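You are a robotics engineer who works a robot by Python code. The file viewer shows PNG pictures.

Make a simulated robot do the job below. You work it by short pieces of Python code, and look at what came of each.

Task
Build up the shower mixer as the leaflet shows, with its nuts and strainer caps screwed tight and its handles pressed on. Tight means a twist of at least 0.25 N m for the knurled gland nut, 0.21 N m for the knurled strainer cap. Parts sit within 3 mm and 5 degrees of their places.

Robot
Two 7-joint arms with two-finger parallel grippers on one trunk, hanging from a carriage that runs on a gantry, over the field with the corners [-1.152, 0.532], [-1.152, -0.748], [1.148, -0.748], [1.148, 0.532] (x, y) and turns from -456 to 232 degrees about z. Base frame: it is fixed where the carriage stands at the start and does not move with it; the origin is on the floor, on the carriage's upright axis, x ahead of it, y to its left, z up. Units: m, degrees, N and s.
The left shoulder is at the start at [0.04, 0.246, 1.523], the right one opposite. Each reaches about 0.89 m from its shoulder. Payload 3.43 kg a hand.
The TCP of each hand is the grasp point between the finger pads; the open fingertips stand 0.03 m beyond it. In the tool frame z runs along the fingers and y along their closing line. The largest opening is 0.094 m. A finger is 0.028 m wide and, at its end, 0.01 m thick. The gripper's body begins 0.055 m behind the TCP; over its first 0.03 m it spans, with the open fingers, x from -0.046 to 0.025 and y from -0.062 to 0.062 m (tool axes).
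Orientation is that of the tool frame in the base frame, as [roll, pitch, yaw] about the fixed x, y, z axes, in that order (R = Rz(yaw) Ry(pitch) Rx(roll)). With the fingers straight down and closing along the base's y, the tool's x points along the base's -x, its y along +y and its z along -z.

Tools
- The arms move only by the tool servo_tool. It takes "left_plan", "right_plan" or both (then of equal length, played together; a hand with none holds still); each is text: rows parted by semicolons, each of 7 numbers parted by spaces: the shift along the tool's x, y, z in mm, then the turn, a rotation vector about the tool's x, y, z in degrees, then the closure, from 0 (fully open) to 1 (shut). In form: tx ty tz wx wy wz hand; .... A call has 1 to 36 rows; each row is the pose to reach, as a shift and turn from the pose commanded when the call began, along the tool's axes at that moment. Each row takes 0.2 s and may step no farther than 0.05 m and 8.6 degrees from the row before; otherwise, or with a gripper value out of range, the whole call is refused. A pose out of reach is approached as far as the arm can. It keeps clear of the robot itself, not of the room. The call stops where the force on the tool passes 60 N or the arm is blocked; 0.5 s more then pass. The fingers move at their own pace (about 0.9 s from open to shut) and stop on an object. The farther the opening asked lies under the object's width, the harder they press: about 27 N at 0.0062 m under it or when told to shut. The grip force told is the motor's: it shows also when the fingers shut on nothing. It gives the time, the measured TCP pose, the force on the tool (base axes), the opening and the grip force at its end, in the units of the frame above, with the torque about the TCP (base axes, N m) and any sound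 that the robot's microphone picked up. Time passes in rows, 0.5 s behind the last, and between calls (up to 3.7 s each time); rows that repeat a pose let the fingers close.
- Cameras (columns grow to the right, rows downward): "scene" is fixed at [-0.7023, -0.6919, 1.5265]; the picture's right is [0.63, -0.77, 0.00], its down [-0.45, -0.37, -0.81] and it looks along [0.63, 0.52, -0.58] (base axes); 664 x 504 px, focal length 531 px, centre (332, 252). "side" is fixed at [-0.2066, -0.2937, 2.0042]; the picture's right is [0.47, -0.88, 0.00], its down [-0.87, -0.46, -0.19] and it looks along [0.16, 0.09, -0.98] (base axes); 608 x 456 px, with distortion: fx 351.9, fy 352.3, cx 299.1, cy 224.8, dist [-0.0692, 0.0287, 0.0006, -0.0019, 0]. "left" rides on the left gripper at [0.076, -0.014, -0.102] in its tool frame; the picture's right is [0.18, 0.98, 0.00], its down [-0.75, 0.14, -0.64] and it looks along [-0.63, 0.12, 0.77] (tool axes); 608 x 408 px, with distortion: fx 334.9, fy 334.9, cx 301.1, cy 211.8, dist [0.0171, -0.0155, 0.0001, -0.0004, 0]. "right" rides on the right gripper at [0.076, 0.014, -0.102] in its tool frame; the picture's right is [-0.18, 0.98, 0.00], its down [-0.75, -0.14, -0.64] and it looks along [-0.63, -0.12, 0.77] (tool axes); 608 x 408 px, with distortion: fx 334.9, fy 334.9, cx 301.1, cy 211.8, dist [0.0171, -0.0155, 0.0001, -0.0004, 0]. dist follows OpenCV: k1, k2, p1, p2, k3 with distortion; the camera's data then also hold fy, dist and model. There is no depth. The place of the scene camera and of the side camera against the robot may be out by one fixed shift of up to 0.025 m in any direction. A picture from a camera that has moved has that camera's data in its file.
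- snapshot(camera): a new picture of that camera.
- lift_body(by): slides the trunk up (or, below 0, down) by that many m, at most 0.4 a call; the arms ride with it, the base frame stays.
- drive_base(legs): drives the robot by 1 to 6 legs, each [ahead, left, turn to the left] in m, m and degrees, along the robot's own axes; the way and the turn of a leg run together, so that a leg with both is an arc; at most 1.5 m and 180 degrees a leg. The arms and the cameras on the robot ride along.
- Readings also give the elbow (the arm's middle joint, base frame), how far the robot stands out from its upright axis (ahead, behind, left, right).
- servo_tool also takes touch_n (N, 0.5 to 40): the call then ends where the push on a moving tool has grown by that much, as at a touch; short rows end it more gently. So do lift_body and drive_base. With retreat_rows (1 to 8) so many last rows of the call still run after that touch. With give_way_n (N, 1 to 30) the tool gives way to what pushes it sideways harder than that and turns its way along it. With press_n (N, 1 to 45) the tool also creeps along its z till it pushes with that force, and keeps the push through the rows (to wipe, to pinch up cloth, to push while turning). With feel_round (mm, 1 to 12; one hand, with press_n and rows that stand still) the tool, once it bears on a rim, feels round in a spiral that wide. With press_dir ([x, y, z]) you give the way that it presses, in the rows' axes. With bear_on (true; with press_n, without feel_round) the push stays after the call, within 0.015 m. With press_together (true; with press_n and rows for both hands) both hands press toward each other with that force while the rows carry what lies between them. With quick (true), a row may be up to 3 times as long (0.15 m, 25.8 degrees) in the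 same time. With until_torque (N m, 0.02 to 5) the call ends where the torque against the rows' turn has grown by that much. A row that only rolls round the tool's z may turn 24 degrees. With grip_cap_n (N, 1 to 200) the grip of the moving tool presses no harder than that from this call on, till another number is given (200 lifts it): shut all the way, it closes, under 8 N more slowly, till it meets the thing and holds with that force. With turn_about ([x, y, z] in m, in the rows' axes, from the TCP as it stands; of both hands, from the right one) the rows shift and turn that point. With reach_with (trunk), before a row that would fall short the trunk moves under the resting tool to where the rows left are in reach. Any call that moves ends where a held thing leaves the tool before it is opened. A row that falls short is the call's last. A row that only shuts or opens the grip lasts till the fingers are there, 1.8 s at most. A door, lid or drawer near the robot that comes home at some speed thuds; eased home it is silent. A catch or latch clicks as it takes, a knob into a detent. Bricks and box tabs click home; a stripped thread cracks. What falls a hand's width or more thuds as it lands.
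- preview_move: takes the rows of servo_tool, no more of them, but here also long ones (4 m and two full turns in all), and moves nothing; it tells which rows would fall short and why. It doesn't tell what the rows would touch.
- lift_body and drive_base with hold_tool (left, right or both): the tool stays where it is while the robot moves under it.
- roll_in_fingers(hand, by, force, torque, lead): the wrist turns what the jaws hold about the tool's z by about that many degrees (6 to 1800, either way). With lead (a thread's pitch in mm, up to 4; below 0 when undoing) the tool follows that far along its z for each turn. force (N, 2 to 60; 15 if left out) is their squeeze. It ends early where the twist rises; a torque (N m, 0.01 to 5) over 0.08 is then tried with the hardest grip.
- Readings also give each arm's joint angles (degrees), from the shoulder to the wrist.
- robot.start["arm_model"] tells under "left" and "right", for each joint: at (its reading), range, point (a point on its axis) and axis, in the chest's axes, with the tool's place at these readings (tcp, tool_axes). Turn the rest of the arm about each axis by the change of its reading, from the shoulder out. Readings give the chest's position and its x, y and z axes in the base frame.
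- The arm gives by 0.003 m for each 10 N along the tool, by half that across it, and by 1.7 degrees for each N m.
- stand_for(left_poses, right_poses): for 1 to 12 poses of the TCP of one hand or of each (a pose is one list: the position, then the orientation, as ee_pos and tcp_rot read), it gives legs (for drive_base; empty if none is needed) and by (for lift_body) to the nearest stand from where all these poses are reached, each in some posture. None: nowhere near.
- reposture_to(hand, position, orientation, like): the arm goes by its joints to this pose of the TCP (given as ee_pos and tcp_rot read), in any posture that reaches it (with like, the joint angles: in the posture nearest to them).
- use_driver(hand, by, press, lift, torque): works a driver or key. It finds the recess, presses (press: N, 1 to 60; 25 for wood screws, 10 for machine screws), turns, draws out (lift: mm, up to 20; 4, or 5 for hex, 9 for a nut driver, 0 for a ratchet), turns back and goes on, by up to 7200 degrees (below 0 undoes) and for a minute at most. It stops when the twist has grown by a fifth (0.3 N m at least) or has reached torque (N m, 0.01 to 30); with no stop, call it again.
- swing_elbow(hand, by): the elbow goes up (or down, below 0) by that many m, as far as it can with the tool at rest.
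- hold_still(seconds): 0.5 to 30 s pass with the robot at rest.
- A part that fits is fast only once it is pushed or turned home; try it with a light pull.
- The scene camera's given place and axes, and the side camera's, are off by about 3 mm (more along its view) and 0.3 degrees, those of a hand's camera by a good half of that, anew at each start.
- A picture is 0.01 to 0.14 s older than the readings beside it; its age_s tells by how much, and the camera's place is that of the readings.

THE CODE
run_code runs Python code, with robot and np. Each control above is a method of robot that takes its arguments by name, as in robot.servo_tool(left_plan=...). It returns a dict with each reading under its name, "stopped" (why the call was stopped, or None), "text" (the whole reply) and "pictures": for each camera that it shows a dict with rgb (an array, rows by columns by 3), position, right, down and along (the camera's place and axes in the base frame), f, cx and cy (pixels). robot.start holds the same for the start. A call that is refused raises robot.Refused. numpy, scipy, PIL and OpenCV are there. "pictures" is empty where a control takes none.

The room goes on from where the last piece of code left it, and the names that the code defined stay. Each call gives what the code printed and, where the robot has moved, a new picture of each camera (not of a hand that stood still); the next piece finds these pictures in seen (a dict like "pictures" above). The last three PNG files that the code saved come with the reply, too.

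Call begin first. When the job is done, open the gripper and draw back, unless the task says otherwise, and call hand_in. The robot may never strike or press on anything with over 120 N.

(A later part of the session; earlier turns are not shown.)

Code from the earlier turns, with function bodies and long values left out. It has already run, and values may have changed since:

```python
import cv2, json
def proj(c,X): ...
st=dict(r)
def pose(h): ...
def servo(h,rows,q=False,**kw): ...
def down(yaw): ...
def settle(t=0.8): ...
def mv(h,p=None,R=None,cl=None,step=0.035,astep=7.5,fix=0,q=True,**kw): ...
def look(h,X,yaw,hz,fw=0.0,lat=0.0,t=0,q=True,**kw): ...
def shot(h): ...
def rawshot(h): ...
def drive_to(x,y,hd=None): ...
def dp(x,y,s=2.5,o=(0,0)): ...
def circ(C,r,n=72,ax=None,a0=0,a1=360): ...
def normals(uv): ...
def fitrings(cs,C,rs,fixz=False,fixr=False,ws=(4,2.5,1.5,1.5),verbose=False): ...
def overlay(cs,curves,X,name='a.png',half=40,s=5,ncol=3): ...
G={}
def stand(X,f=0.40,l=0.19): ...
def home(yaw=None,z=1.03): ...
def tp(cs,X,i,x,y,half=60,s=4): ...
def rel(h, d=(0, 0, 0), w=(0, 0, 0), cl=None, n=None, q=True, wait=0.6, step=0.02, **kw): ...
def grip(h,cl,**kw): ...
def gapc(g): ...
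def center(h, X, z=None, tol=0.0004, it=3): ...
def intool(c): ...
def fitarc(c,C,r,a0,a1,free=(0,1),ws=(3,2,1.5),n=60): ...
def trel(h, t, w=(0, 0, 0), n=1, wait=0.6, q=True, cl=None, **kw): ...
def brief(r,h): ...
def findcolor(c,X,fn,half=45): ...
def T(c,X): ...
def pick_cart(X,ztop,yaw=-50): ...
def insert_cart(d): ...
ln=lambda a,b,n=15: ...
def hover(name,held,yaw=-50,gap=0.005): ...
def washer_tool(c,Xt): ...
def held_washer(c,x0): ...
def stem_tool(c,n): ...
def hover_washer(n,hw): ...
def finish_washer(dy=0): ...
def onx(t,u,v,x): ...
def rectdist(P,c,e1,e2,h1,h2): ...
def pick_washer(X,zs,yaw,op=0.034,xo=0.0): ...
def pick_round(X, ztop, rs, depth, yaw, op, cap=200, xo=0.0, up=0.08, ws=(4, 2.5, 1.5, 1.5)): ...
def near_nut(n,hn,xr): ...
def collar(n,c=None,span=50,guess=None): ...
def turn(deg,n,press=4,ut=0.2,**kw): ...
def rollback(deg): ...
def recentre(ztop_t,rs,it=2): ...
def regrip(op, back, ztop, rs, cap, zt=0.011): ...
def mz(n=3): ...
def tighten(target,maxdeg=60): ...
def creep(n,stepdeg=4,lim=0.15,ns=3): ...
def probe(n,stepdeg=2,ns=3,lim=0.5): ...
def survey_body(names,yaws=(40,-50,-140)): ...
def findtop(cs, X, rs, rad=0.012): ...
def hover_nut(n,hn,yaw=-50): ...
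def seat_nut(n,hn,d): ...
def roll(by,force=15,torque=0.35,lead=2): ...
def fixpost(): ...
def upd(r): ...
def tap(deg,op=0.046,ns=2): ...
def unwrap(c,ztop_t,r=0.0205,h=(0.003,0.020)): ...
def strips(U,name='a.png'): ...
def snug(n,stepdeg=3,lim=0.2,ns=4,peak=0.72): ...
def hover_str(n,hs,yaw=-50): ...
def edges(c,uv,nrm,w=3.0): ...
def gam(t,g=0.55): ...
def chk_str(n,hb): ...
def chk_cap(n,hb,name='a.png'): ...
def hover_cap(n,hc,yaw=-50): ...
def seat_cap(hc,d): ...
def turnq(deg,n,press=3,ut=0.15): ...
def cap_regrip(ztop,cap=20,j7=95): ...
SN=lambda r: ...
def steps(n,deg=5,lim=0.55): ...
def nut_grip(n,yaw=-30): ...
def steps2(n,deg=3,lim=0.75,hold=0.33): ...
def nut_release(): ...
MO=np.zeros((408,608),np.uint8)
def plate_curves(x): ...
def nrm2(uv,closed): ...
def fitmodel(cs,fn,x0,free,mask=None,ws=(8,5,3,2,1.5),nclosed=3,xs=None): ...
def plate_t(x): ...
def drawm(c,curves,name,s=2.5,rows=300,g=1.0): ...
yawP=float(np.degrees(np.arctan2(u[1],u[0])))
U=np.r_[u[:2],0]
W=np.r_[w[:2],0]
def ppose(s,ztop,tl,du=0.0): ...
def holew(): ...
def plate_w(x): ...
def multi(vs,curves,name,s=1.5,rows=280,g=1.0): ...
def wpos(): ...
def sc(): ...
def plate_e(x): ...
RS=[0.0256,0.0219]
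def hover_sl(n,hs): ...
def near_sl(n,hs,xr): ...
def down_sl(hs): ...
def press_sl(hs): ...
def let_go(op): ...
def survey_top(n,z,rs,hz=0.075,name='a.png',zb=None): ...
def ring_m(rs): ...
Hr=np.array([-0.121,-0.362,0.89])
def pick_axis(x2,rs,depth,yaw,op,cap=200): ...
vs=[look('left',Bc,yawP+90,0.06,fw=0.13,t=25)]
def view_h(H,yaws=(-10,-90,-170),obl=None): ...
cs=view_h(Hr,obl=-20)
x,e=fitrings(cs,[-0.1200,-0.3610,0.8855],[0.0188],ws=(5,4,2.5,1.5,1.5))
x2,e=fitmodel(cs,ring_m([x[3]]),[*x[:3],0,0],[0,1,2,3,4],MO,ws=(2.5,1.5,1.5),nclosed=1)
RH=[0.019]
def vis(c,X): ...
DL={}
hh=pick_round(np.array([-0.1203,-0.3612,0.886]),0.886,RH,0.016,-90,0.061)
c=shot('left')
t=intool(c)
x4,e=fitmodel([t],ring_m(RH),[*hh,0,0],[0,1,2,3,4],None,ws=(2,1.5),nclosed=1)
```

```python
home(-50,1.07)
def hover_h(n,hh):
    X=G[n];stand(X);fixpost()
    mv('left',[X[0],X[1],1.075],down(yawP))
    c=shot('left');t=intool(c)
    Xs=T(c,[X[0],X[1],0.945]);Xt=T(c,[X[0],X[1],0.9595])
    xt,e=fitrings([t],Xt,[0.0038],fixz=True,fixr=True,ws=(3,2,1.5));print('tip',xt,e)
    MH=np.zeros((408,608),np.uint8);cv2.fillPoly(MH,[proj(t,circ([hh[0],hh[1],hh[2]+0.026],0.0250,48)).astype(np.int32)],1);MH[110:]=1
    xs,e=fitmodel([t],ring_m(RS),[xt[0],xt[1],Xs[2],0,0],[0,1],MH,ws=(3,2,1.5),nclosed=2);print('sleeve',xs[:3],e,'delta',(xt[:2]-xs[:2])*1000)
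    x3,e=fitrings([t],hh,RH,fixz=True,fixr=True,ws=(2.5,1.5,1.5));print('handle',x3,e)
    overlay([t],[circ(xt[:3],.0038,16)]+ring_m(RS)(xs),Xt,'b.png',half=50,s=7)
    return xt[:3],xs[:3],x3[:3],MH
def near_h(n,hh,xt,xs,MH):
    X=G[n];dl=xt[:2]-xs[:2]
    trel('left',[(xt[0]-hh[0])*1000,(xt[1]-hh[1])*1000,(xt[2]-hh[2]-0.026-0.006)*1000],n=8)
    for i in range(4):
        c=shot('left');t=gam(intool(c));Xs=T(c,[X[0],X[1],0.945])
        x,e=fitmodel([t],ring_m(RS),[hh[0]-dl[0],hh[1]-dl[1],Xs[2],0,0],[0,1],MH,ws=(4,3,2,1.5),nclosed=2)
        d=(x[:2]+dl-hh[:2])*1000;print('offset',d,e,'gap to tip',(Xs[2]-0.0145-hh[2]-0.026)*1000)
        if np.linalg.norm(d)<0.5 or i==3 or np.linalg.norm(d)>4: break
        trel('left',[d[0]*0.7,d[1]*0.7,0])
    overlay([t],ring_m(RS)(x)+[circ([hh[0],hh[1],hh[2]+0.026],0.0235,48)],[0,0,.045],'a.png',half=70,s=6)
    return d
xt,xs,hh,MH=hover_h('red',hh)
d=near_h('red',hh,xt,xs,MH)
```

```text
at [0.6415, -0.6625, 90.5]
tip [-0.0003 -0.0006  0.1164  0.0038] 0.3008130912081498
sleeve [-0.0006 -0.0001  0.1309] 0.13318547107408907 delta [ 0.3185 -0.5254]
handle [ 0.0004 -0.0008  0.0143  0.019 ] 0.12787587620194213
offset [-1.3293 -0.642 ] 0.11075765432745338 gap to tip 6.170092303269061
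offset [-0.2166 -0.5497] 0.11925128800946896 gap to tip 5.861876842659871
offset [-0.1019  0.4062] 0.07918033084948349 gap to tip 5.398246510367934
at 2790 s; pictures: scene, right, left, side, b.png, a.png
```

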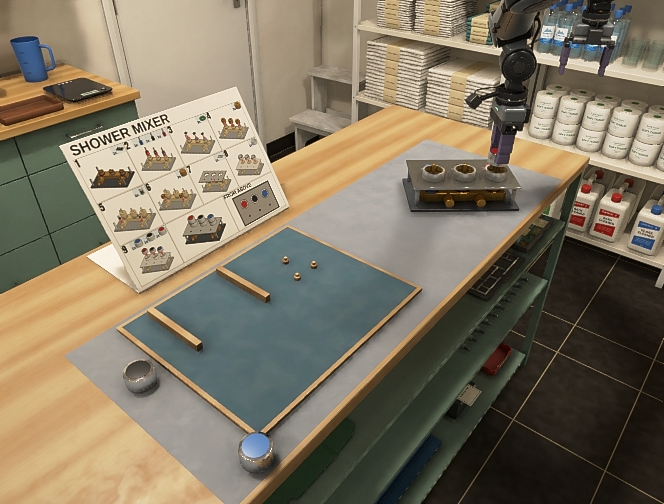

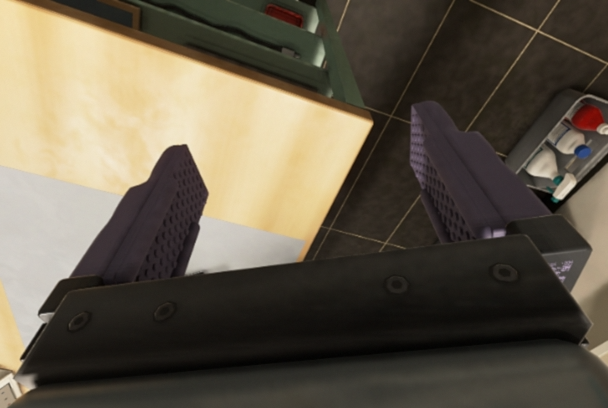

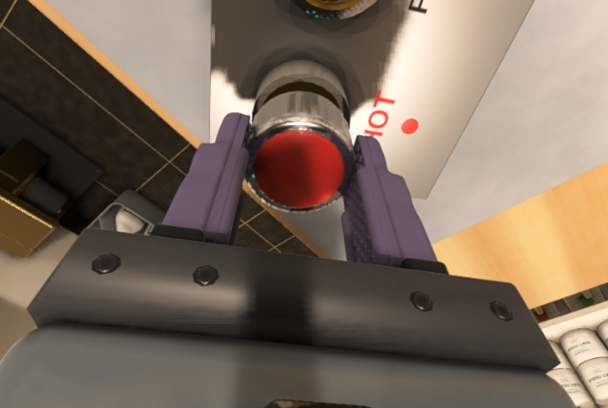

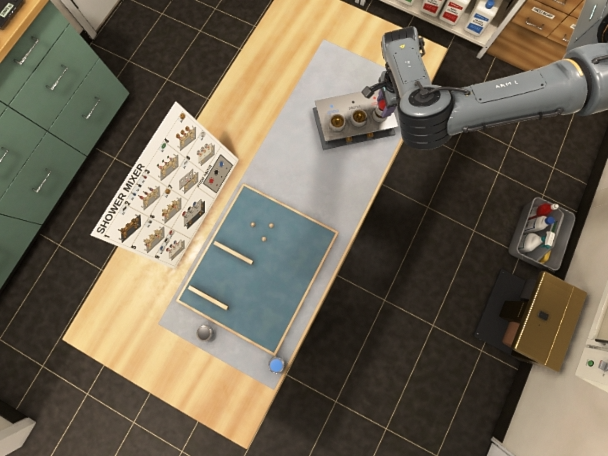

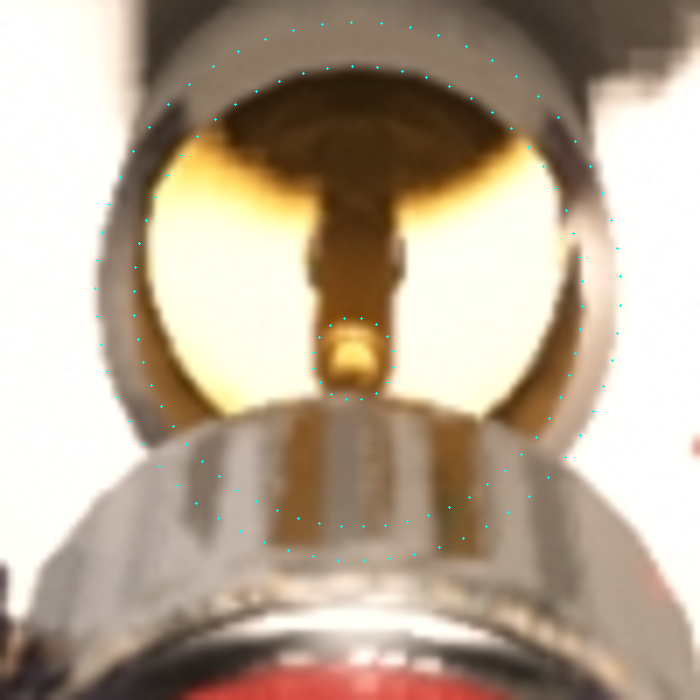

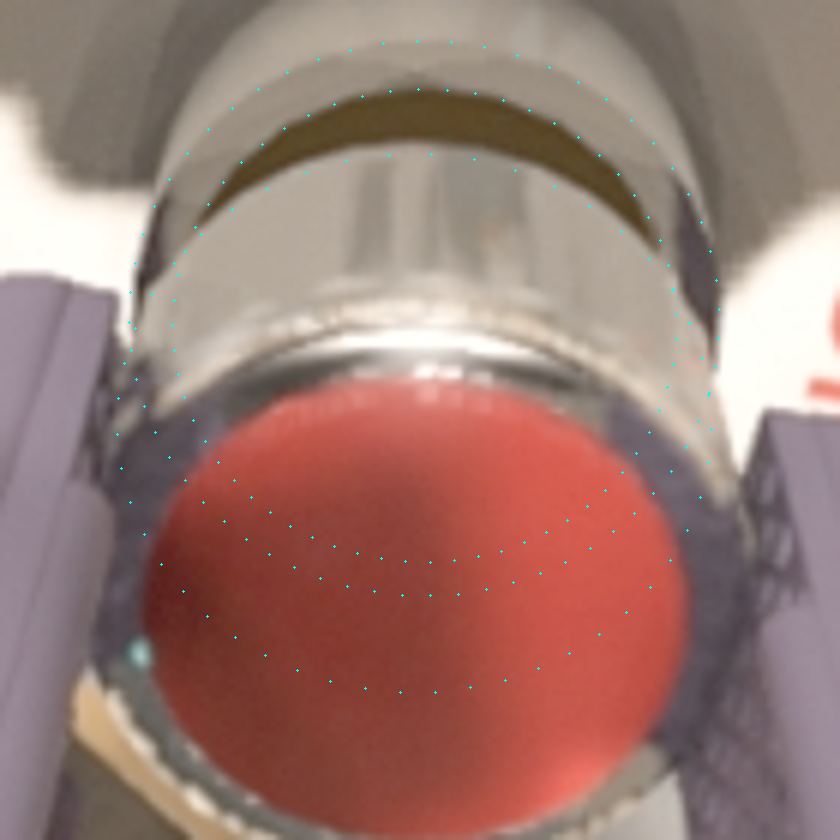

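```python
def htop(): return round(float(pose('left')[0][2]-hh[2]),4)
print(htop())
r=trel('left',[0,0,18],n=18,touch_n=3);print('top',htop(),st['left_mean force'],st['left_moment'],r.get('stopped'),SN(r))
r=servo('left',[[0,0,0,0,0,0,1.0]]*8,press_n=4);settle();print('top',htop(),st['left_mean force'],st['left_moment'],SN(r))
c=shot('left');overlay([gam(intool(c))],[circ(hh,0.019,36)],[0,0,.035],'a.png',half=70,s=6)
```

```text
0.9912
!! heard: snap
left pos [ 0.4447 -0.2674  0.9881] rot [180.0, -0.1, 130.4] F [2.1, 1.5, 1.0] M [0.07, -0.01, -0.01] gap 0.0453 g 26.6 q [  69   38 -108  100  -62  -21    9]
  >> heard: snap | stops so far: 1 | stopped in row 18 (left hand): the force on the tool changed by as much as was asked; the commanded pose now lies on the row's line, as far along as the tool got
top 0.9738 [2.13, 1.3, 0.1] [0.08, 0.02, 0.03] stopped in row 18 (left hand): the force on the tool changed by as much as was asked; the commanded pose now lies on the row's line, as far along as the tool got ['heard: snap']
left pos [ 0.4447 -0.2674  0.9881] rot [180.0, -0.1, 130.4] F [1.9, 0.4, 2.7] M [0.01, 0.0, 0.01] gap 0.0453 g 26.9 q [  69   38 -107  100  -62  -21    9]
  >> stops so far: 1
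top 0.9738 [2.05, 0.43, 3.05] [0.0, -0.02, 0.01] []
at 2797 s; pictures: scene, left, side, a.png
```

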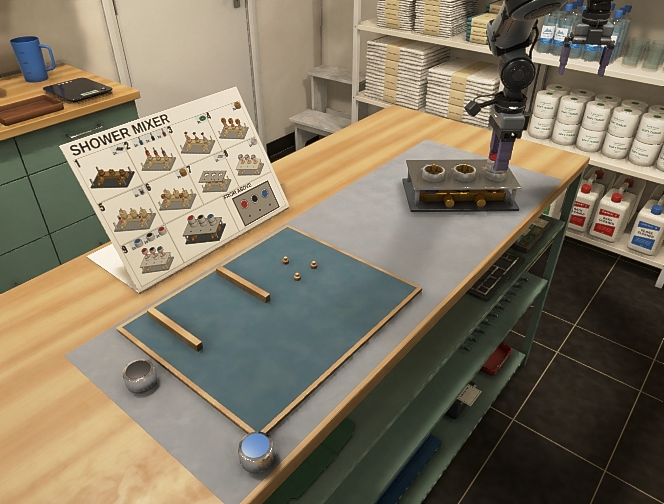

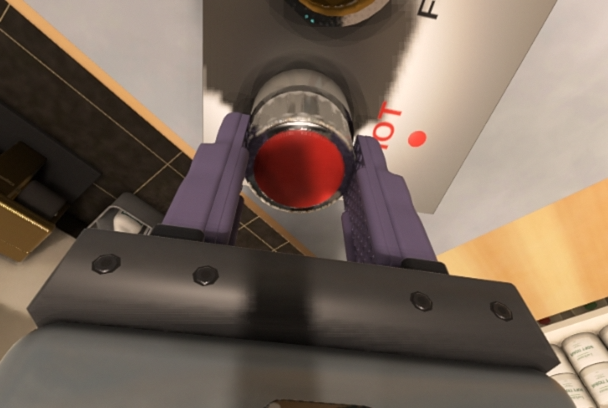

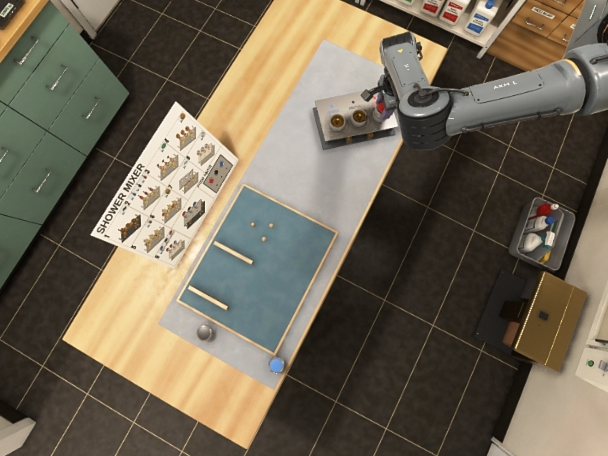

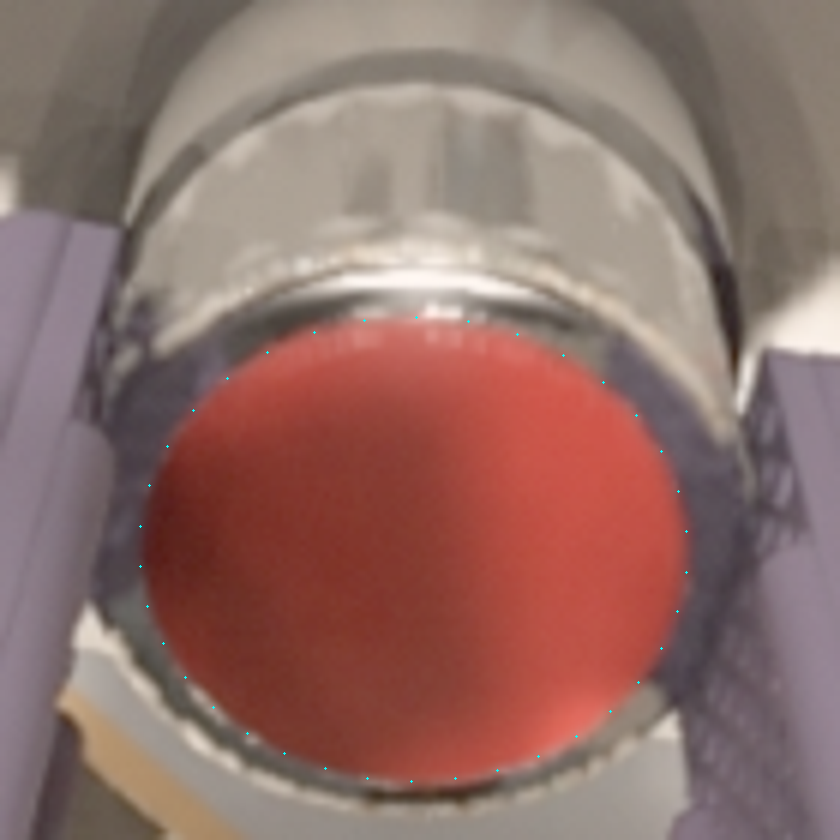

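```python
def chk_h():
    c=shot('left');t=intool(c);x,e=fitmodel([t],ring_m(RH),[*hh,0,0],[0,1,2],None,ws=(3,2,1.5),nclosed=1);return x[:3]
def press_h(F=15):
    print('in tool',chk_h())
    r=servo('left',[[0,0,0,0,0,0,1.0]]*10,True,press_n=F);print('pressed: top',htop(),st['left_wrist_force'],SN(r));settle();print(htop(),st['left_mean force'],'in tool',chk_h())
    r=servo('left',[[0,0,0,0,0,0,1.0]]*8,True,press_n=1);settle();print('eased: top',htop(),st['left_mean force'],SN(r))
    z0=htop()
    r=trel('left',[0,0,-3],n=10,touch_n=4);print('pull: top',htop(),st['left_mean force'],r.get('stopped'),SN(r),'in tool',chk_h())
    r=servo('left',[[0,0,0,0,0,0,1.0]]*8,True,press_n=3);settle();print('back: top',htop(),st['left_mean force'],SN(r))
press_h()
```

```text
in tool [ 0.0005 -0.0008  0.0142]
pressed: top 0.9737 [2.4, -3.0, 14.6] []
0.9737 [1.0, -2.26, 13.93] in tool [ 0.0004 -0.0008  0.0142]
eased: top 0.9738 [2.16, 1.68, -0.02] []
left pos [ 0.4446 -0.2675  0.9881] rot [180.0, -0.1, 130.4] F [2.5, 1.9, 0.1] M [0.04, -0.02, -0.03] gap 0.0453 g 26.9 q [  69   38 -107  100  -62  -21    9]
  >> stops so far: 1 | stopped in row 8 (left hand): the force on the tool changed by as much as was asked; the commanded pose now lies on the row's line, as far along as the tool got
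pull: top 0.9738 [1.96, 2.03, 0.03] stopped in row 8 (left hand): the force on the tool changed by as much as was asked; the commanded pose now lies on the row's line, as far along as the tool got [] in tool [ 0.0002 -0.0007  0.0146]
back: top 0.9738 [0.8, 2.25, 2.67] []
at 2808 s; pictures: scene, side
```

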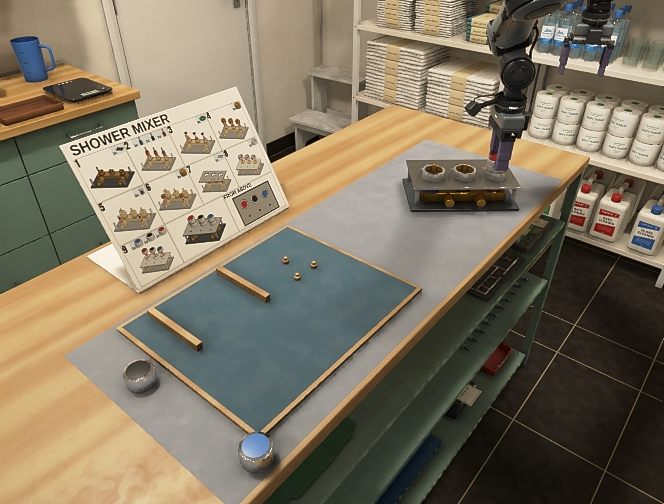

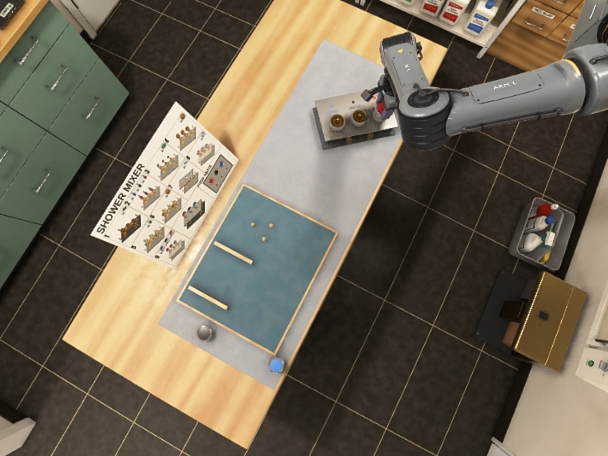

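```python
let_go(0.058);grip('left',0.0)
home(-50,1.07)
Hk=np.array([-0.438,-0.100,0.886])
stand(Hk+[0,-0.02,0]);fixpost()
cs=view_h(Hk,obl=-20)
x,e=findtop(cs[:3],Hk,[0.019],rad=0.014);print(x,e)
x2,e=fitmodel(cs,ring_m(RH),[*x[:3],0,0],[0,1,2,3,4],MO,ws=(4,2.5,1.5,1.5),nclosed=1);print(x2,np.degrees(x2[3:]),e)
overlay(cs,ring_m(RH)(x2)+[circ([x2[0],x2[1],0.860],0.024,48)],x2[:3],'a.png',half=70,s=4,ncol=2)
```

```text
gap 0.0942 force 0.1 [0.47, -0.06, -0.28]
at [-0.2401, -0.5144, 90.6]
[-0.4413 -0.0975  0.886   0.019 ] 0.3978274366407256
[-0.4413 -0.0974  0.887  -0.064  -0.0454] [-3.6692 -2.6026] 0.34956314290414825
at 2844 s; pictures: scene, right, left, side, a.png
```

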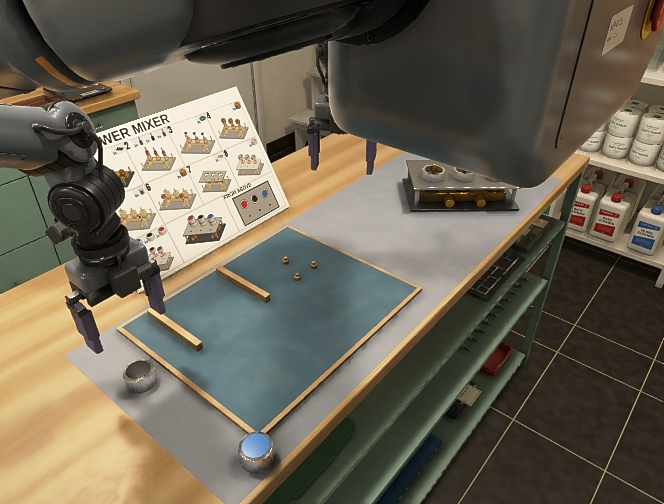

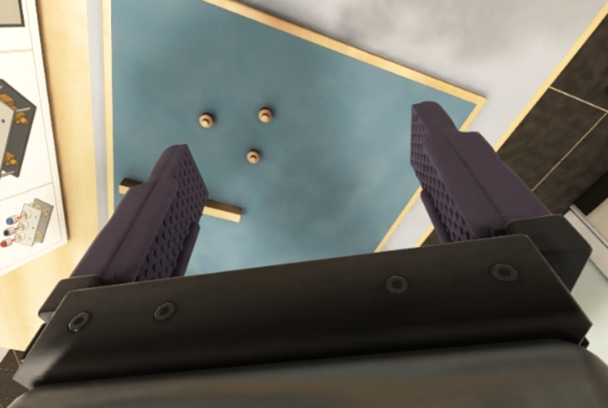

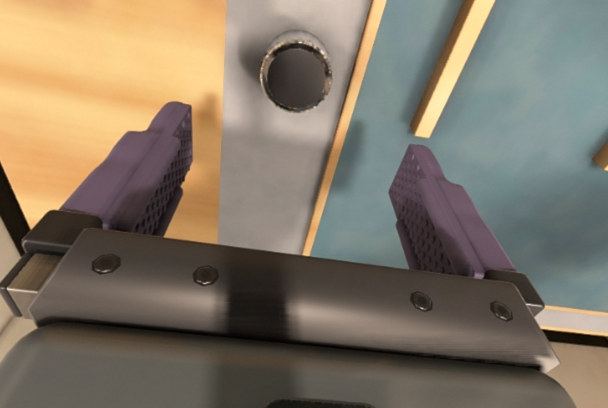

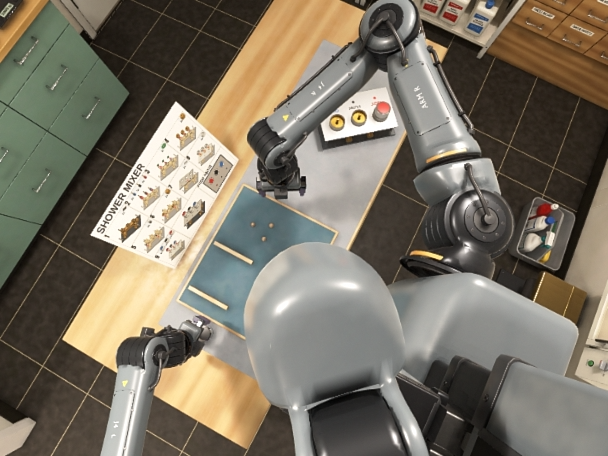

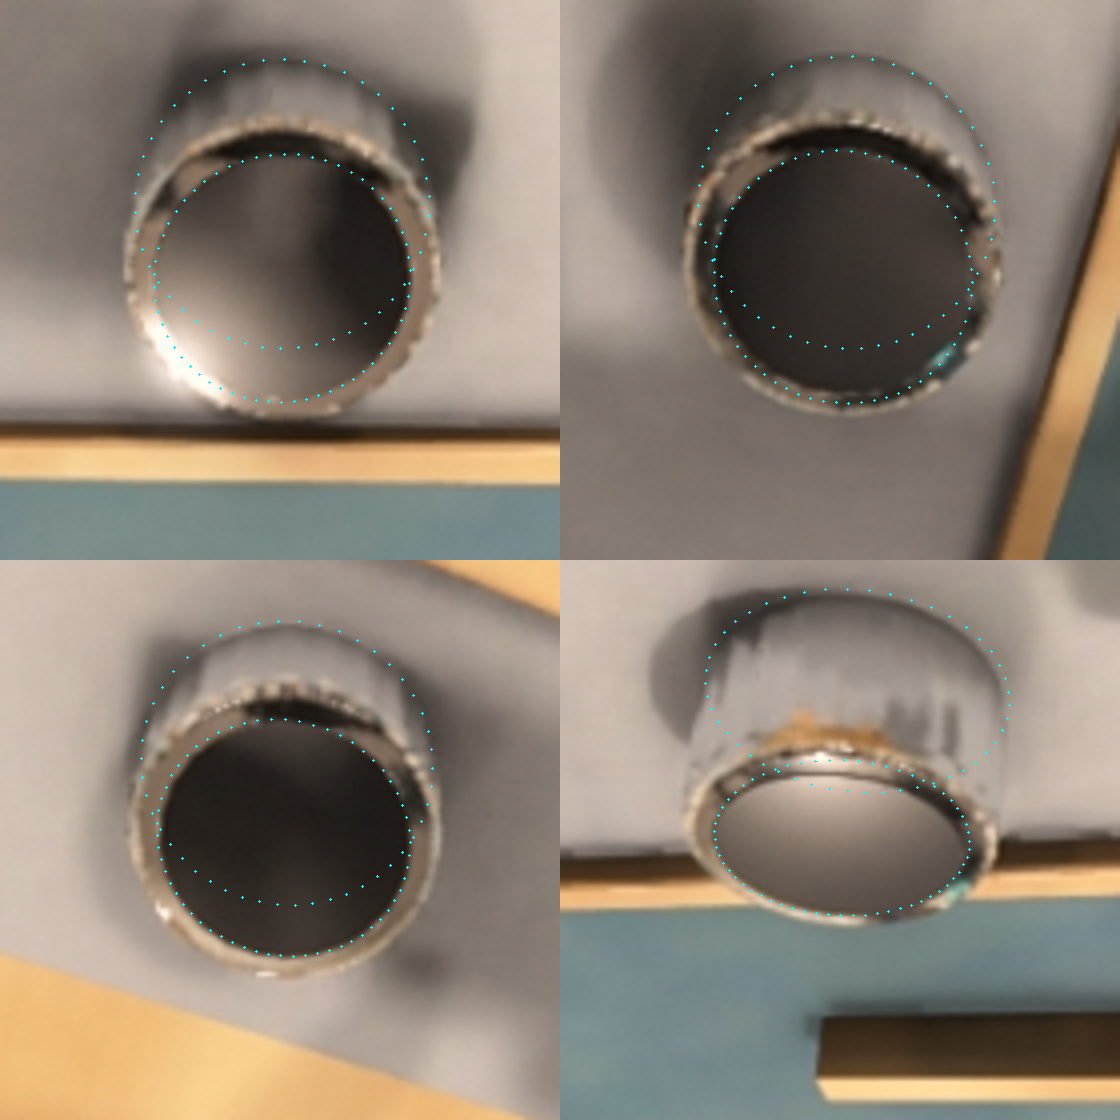

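```python
hh=pick_round(np.array([x[0],x[1],0.886]),0.886,RH,0.016,-10,0.061)
print(st['left_finger_gap'])
home(-50,1.07)
xt,xs,hh,MH=hover_h('black',hh)
d=near_h('black',hh,xt,xs,MH)
```

```text
top in tool [-0.0015 -0.0024  0.0453  0.019 ] 0.12630490378323692
[-0.     -0.0001  0.0133  0.019 ] 0.1454009542136589 [-0.4407 -0.0978  0.8993]
gap 0.0447 force 26.8 [0.39, -0.23, -0.11]
held [-0.0005 -0.0005  0.0131  0.019 ] 0.19533585650596422
0.0447
at [0.5738, -0.6096, 90.1]
tip [ 0.0003 -0.0009  0.1146  0.0038] 0.22418830333019252
sleeve [-0.0003 -0.0002  0.1291] 0.13939183502599806 delta [ 0.6059 -0.727 ]
handle [-0.0003 -0.0006  0.0131  0.019 ] 0.11114865867161401
offset [-1.2817 -0.1584] 0.10441995854465301 gap to tip 5.468460972008271
offset [-0.6779  0.0305] 0.11607536776474285 gap to tip 6.754463735028488
offset [0.5379 0.0012] 0.11494393339774717 gap to tip 6.075061145376249
offset [-0.5049 -0.0063] 0.09593529999398362 gap to tip 7.083911016433009
at 2875 s; pictures: scene, right, left, side, c.png, b.png, a.png
```

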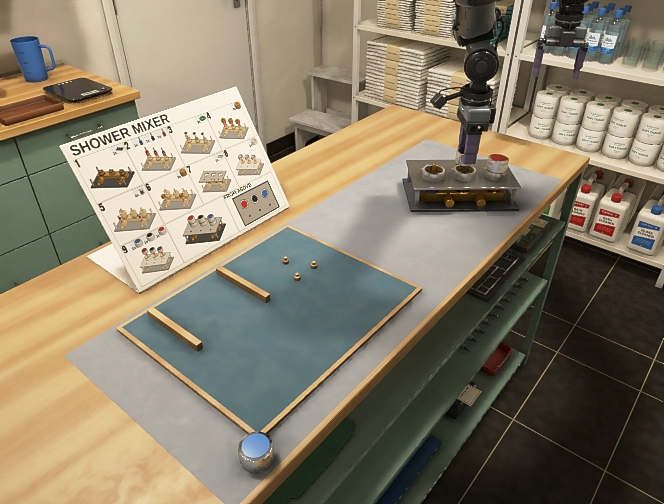

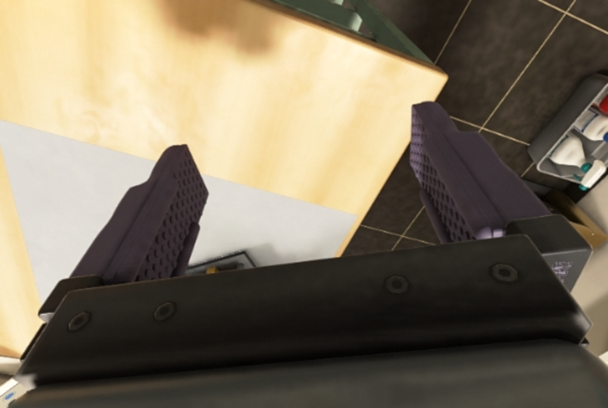

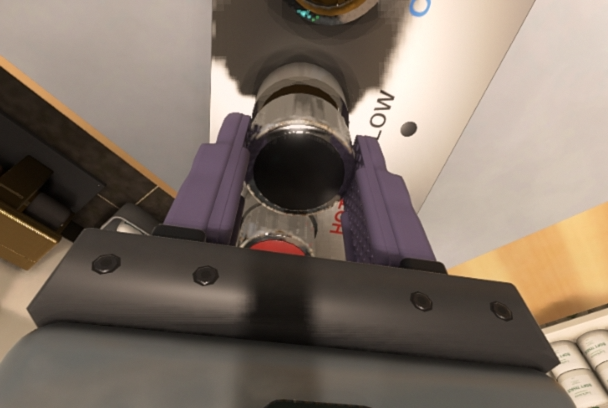

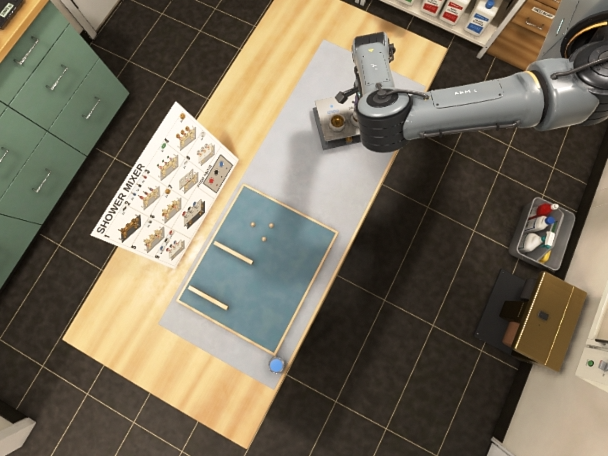

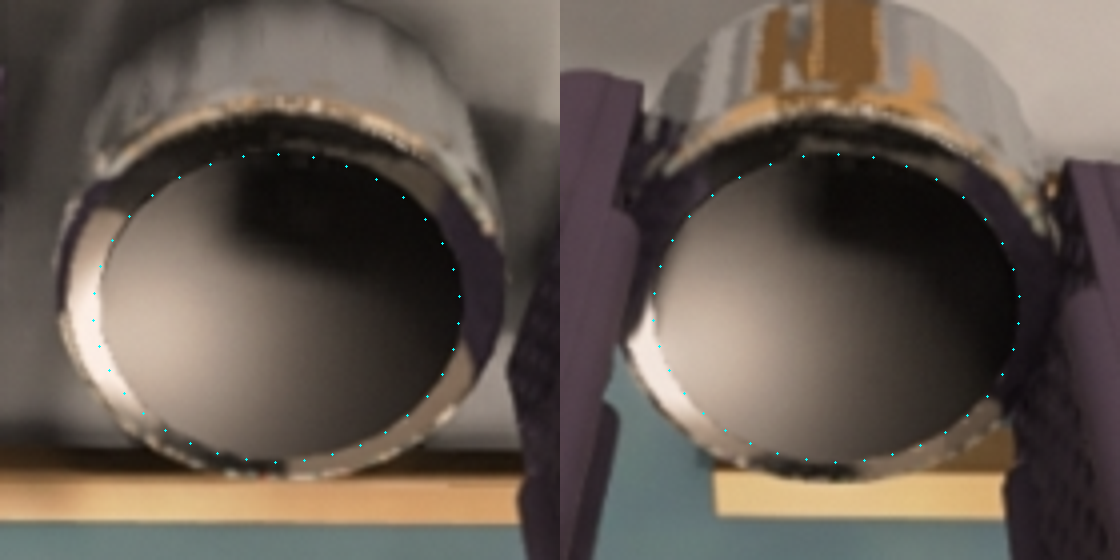

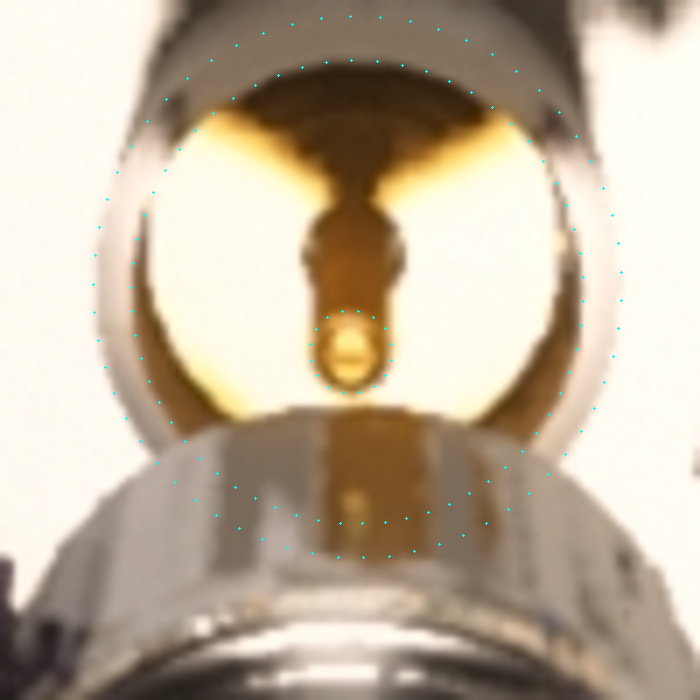

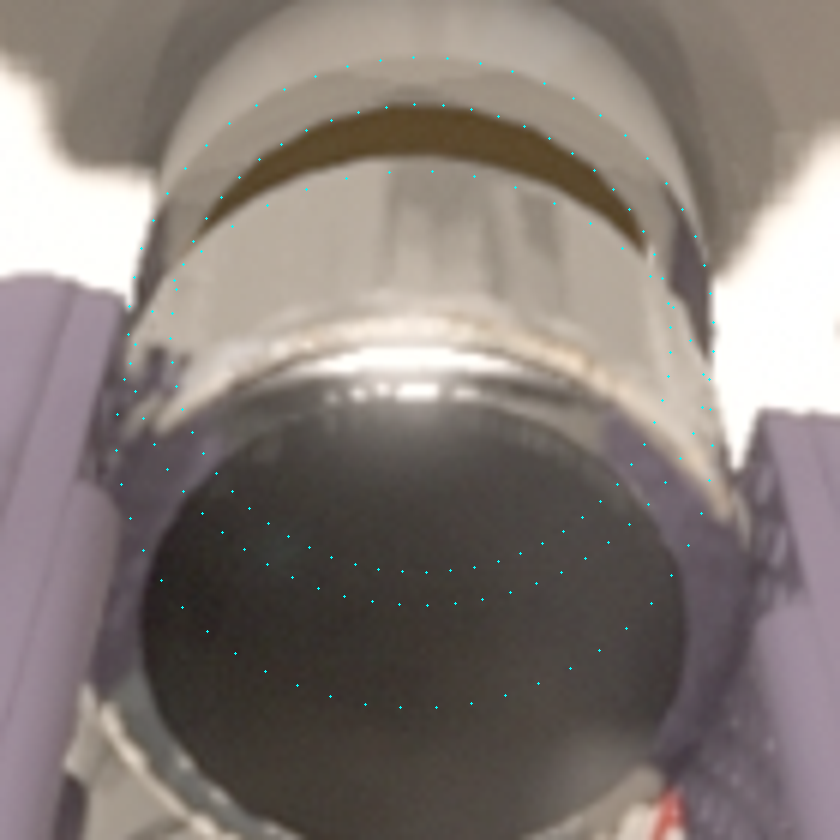

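```python
def lower_h():
    print(htop())
    r=trel('left',[0,0,(htop()-0.972)*1000],n=20,touch_n=3);print('top',htop(),st['left_mean force'],st['left_moment'],r.get('stopped'),SN(r))
    r=servo('left',[[0,0,0,0,0,0,1.0]]*8,True,press_n=4);settle();print('top',htop(),st['left_mean force'],st['left_moment'],SN(r))
    c=shot('left');overlay([gam(intool(c))],[circ(hh,0.019,36)],[0,0,.035],'a.png',half=70,s=6)
lower_h()
if htop()<0.976: press_h()
```

```text
0.9925
!! heard: snap
left pos [ 0.393  -0.2117  0.9857] rot [179.9, -0.1, 130.7] F [0.5, -1.4, 0.4] M [0.09, 0.01, 0.02] gap 0.0447 g 27.0 q [  72   34 -111   98  -60  -19   12]
  >> heard: snap | stops so far: 1 | stopped in row 20 (left hand): the force on the tool changed by as much as was asked; the commanded pose now lies on the row's line, as far along as the tool got
top 0.9726 [-0.09, -0.69, 0.54] [0.12, 0.0, -0.02] stopped in row 20 (left hand): the force on the tool changed by as much as was asked; the commanded pose now lies on the row's line, as far along as the tool got ['heard: snap']
top 0.9726 [-0.15, -0.96, 3.07] [0.07, -0.01, 0.02] []
in tool [-0.0005 -0.0006  0.0135]
pressed: top 0.9726 [-0.5, -3.9, 13.6] []
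0.9726 [-0.81, -4.03, 13.98] in tool [-0.0006 -0.0007  0.0135]
eased: top 0.9726 [0.25, -0.31, -0.03] []
left pos [ 0.393  -0.2116  0.9857] rot [-179.9, 0.0, 130.7] F [-0.4, -0.2, -0.7] M [0.07, -0.02, 0.03] gap 0.0447 g 26.8 q [  72   34 -111   98  -60  -19   12]
  >> stops so far: 1 | stopped in row 9 (left hand): the force on the tool changed by as much as was asked; the commanded pose now lies on the row's line, as far along as the tool got
pull: top 0.9726 [-0.26, -0.04, 0.01] stopped in row 9 (left hand): the force on the tool changed by as much as was asked; the commanded pose now lies on the row's line, as far along as the tool got [] in tool [-0.0006 -0.0006  0.0135]
back: top 0.9726 [-0.42, -0.55, 3.01] []
at 2894 s; pictures: scene, left, side, a.png
```

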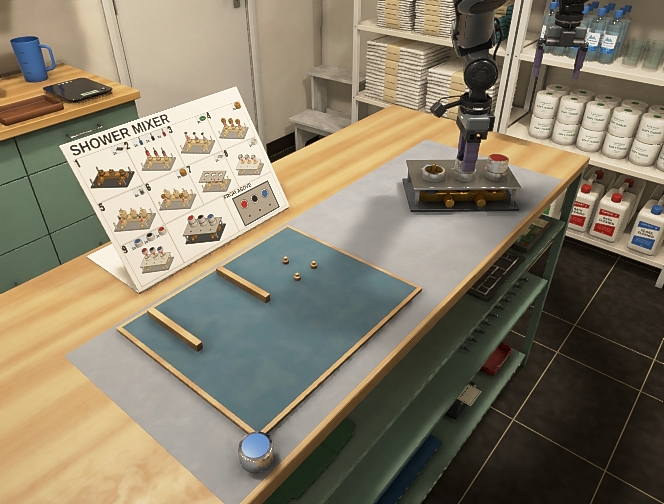

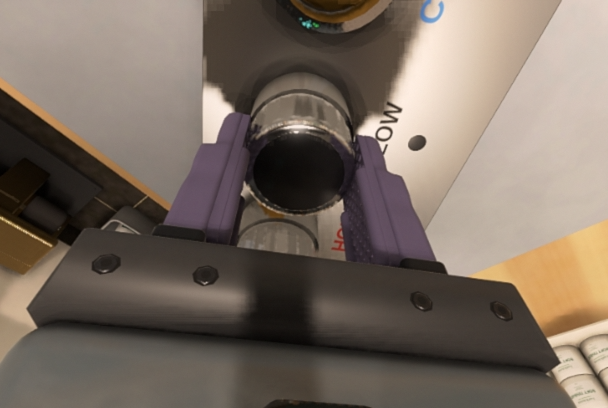

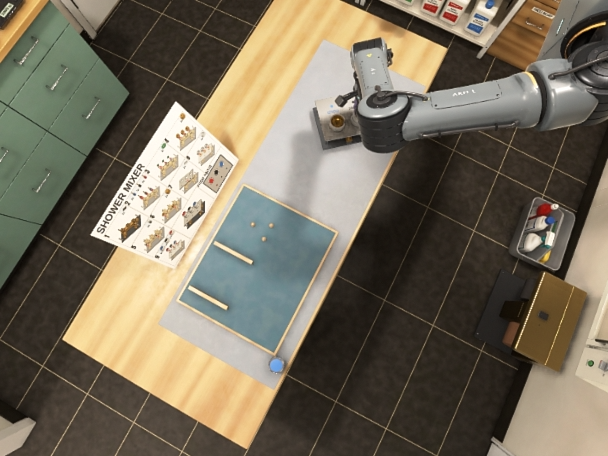

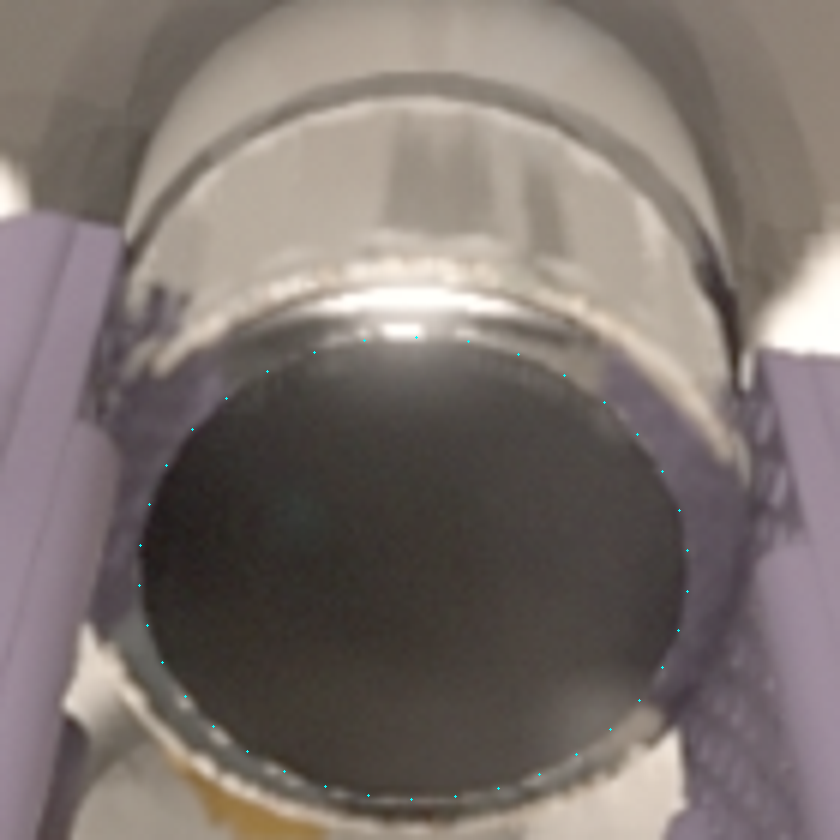

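```python
let_go(0.058);grip('left',0.0)
home(-50,1.07)
Hb=np.array([-0.419,-0.340,0.886])
stand(Hb);fixpost()
cs=view_h(Hb,obl=-20)
x,e=findtop(cs[:3],Hb,[0.019],rad=0.014);print(x,e)
x2,e=fitmodel(cs,ring_m(RH),[*x[:3],0,0],[0,1,2,3,4],MO,ws=(4,2.5,1.5,1.5),nclosed=1);print(x2,np.degrees(x2[3:]),e)
overlay(cs,ring_m(RH)(x2)+[circ([x2[0],x2[1],0.860],0.024,48)],x2[:3],'a.png',half=70,s=4,ncol=2)
```

```text
gap 0.0937 force 0.1 [0.24, 0.11, -0.06]
at [-0.2268, -0.7199, 90.0]
[-0.4197 -0.3388  0.886   0.019 ] 0.3605696098649026
[-0.4197 -0.3382  0.8876  0.0062  0.0029] [0.3577 0.1682] 0.251473138737768
at 2930 s; pictures: scene, right, left, side, a.png
```

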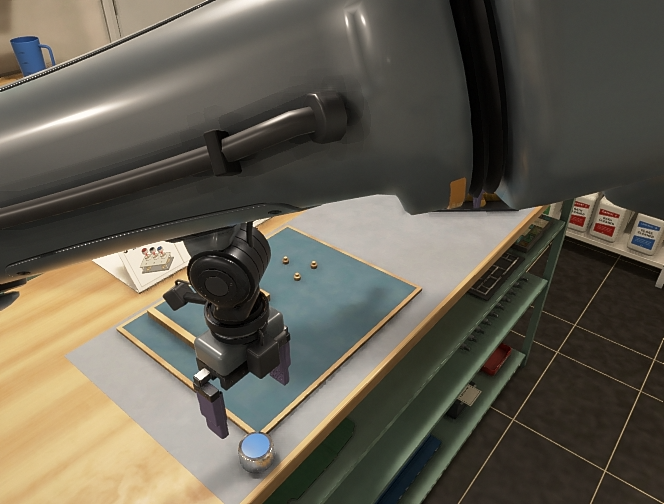

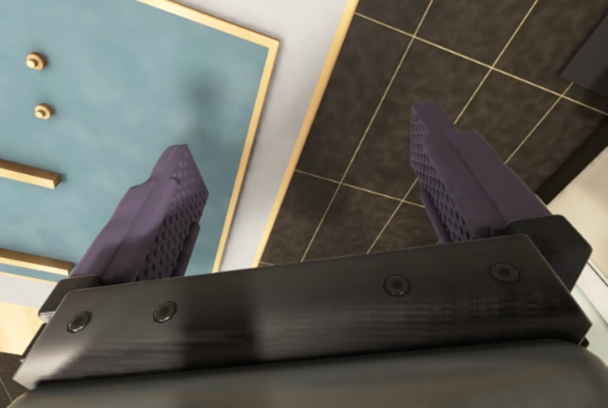

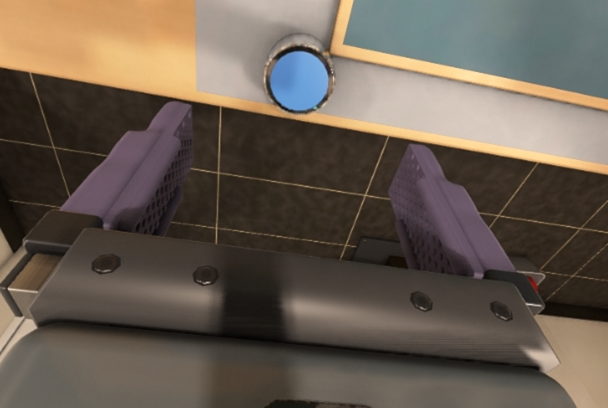

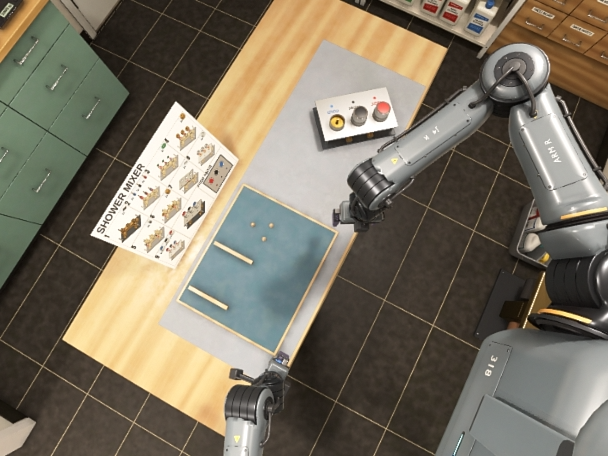

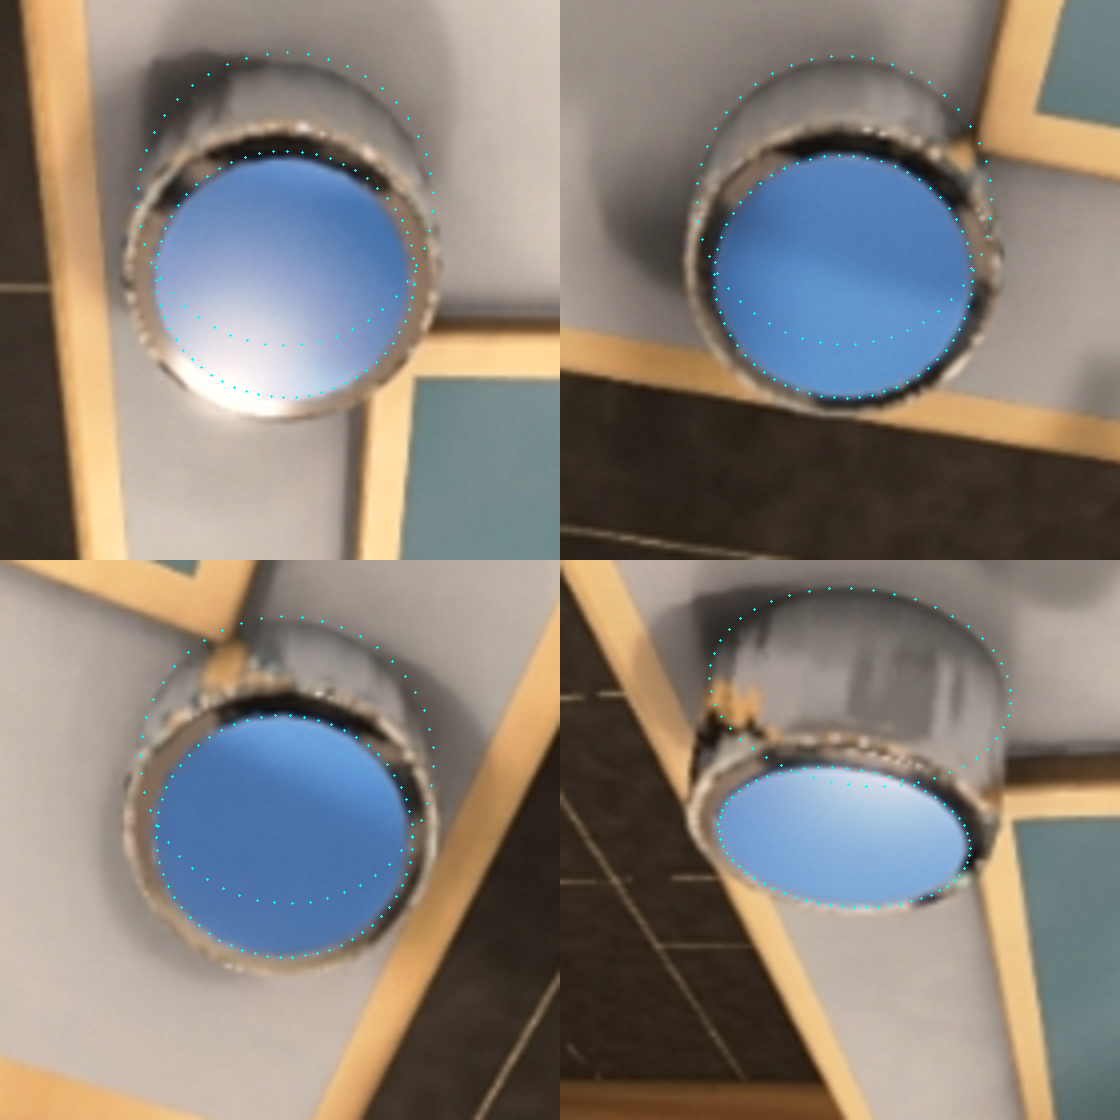

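```python
hh=pick_round(np.array([x2[0],x2[1],0.8865]),0.8865,RH,0.016,-130,0.061)
print(st['left_finger_gap'])
home(-50,1.07)
xt,xs,hh,MH=hover_h('blue',hh)
d=near_h('blue',hh,xt,xs,MH)
```

```text
top in tool [-0.0007 -0.0011  0.0449  0.019 ] 0.1155292332784495
[ 0.0006 -0.0002  0.013   0.019 ] 0.27463728893558215 [-0.4195 -0.337   0.8995]
gap 0.0460 force 26.6 [-0.12, 0.09, -0.29]
held [-0.0004 -0.0009  0.0132  0.019 ] 0.2539181948559176
0.046
at [0.542, -0.5534, 90.1]
tip [-0.0001 -0.0005  0.1151  0.0038] 0.08253707930866028
sleeve [-0.0004 -0.0006  0.1296] 0.1162212687957639 delta [0.2918 0.0982]
handle [-0.0006 -0.001   0.0132  0.019 ] 0.15278154909372993
offset [ 0.089  -0.0239] 0.11717645009684374 gap to tip 4.693797076004227
at 2959 s; pictures: scene, right, left, side, c.png, b.png, a.png
```

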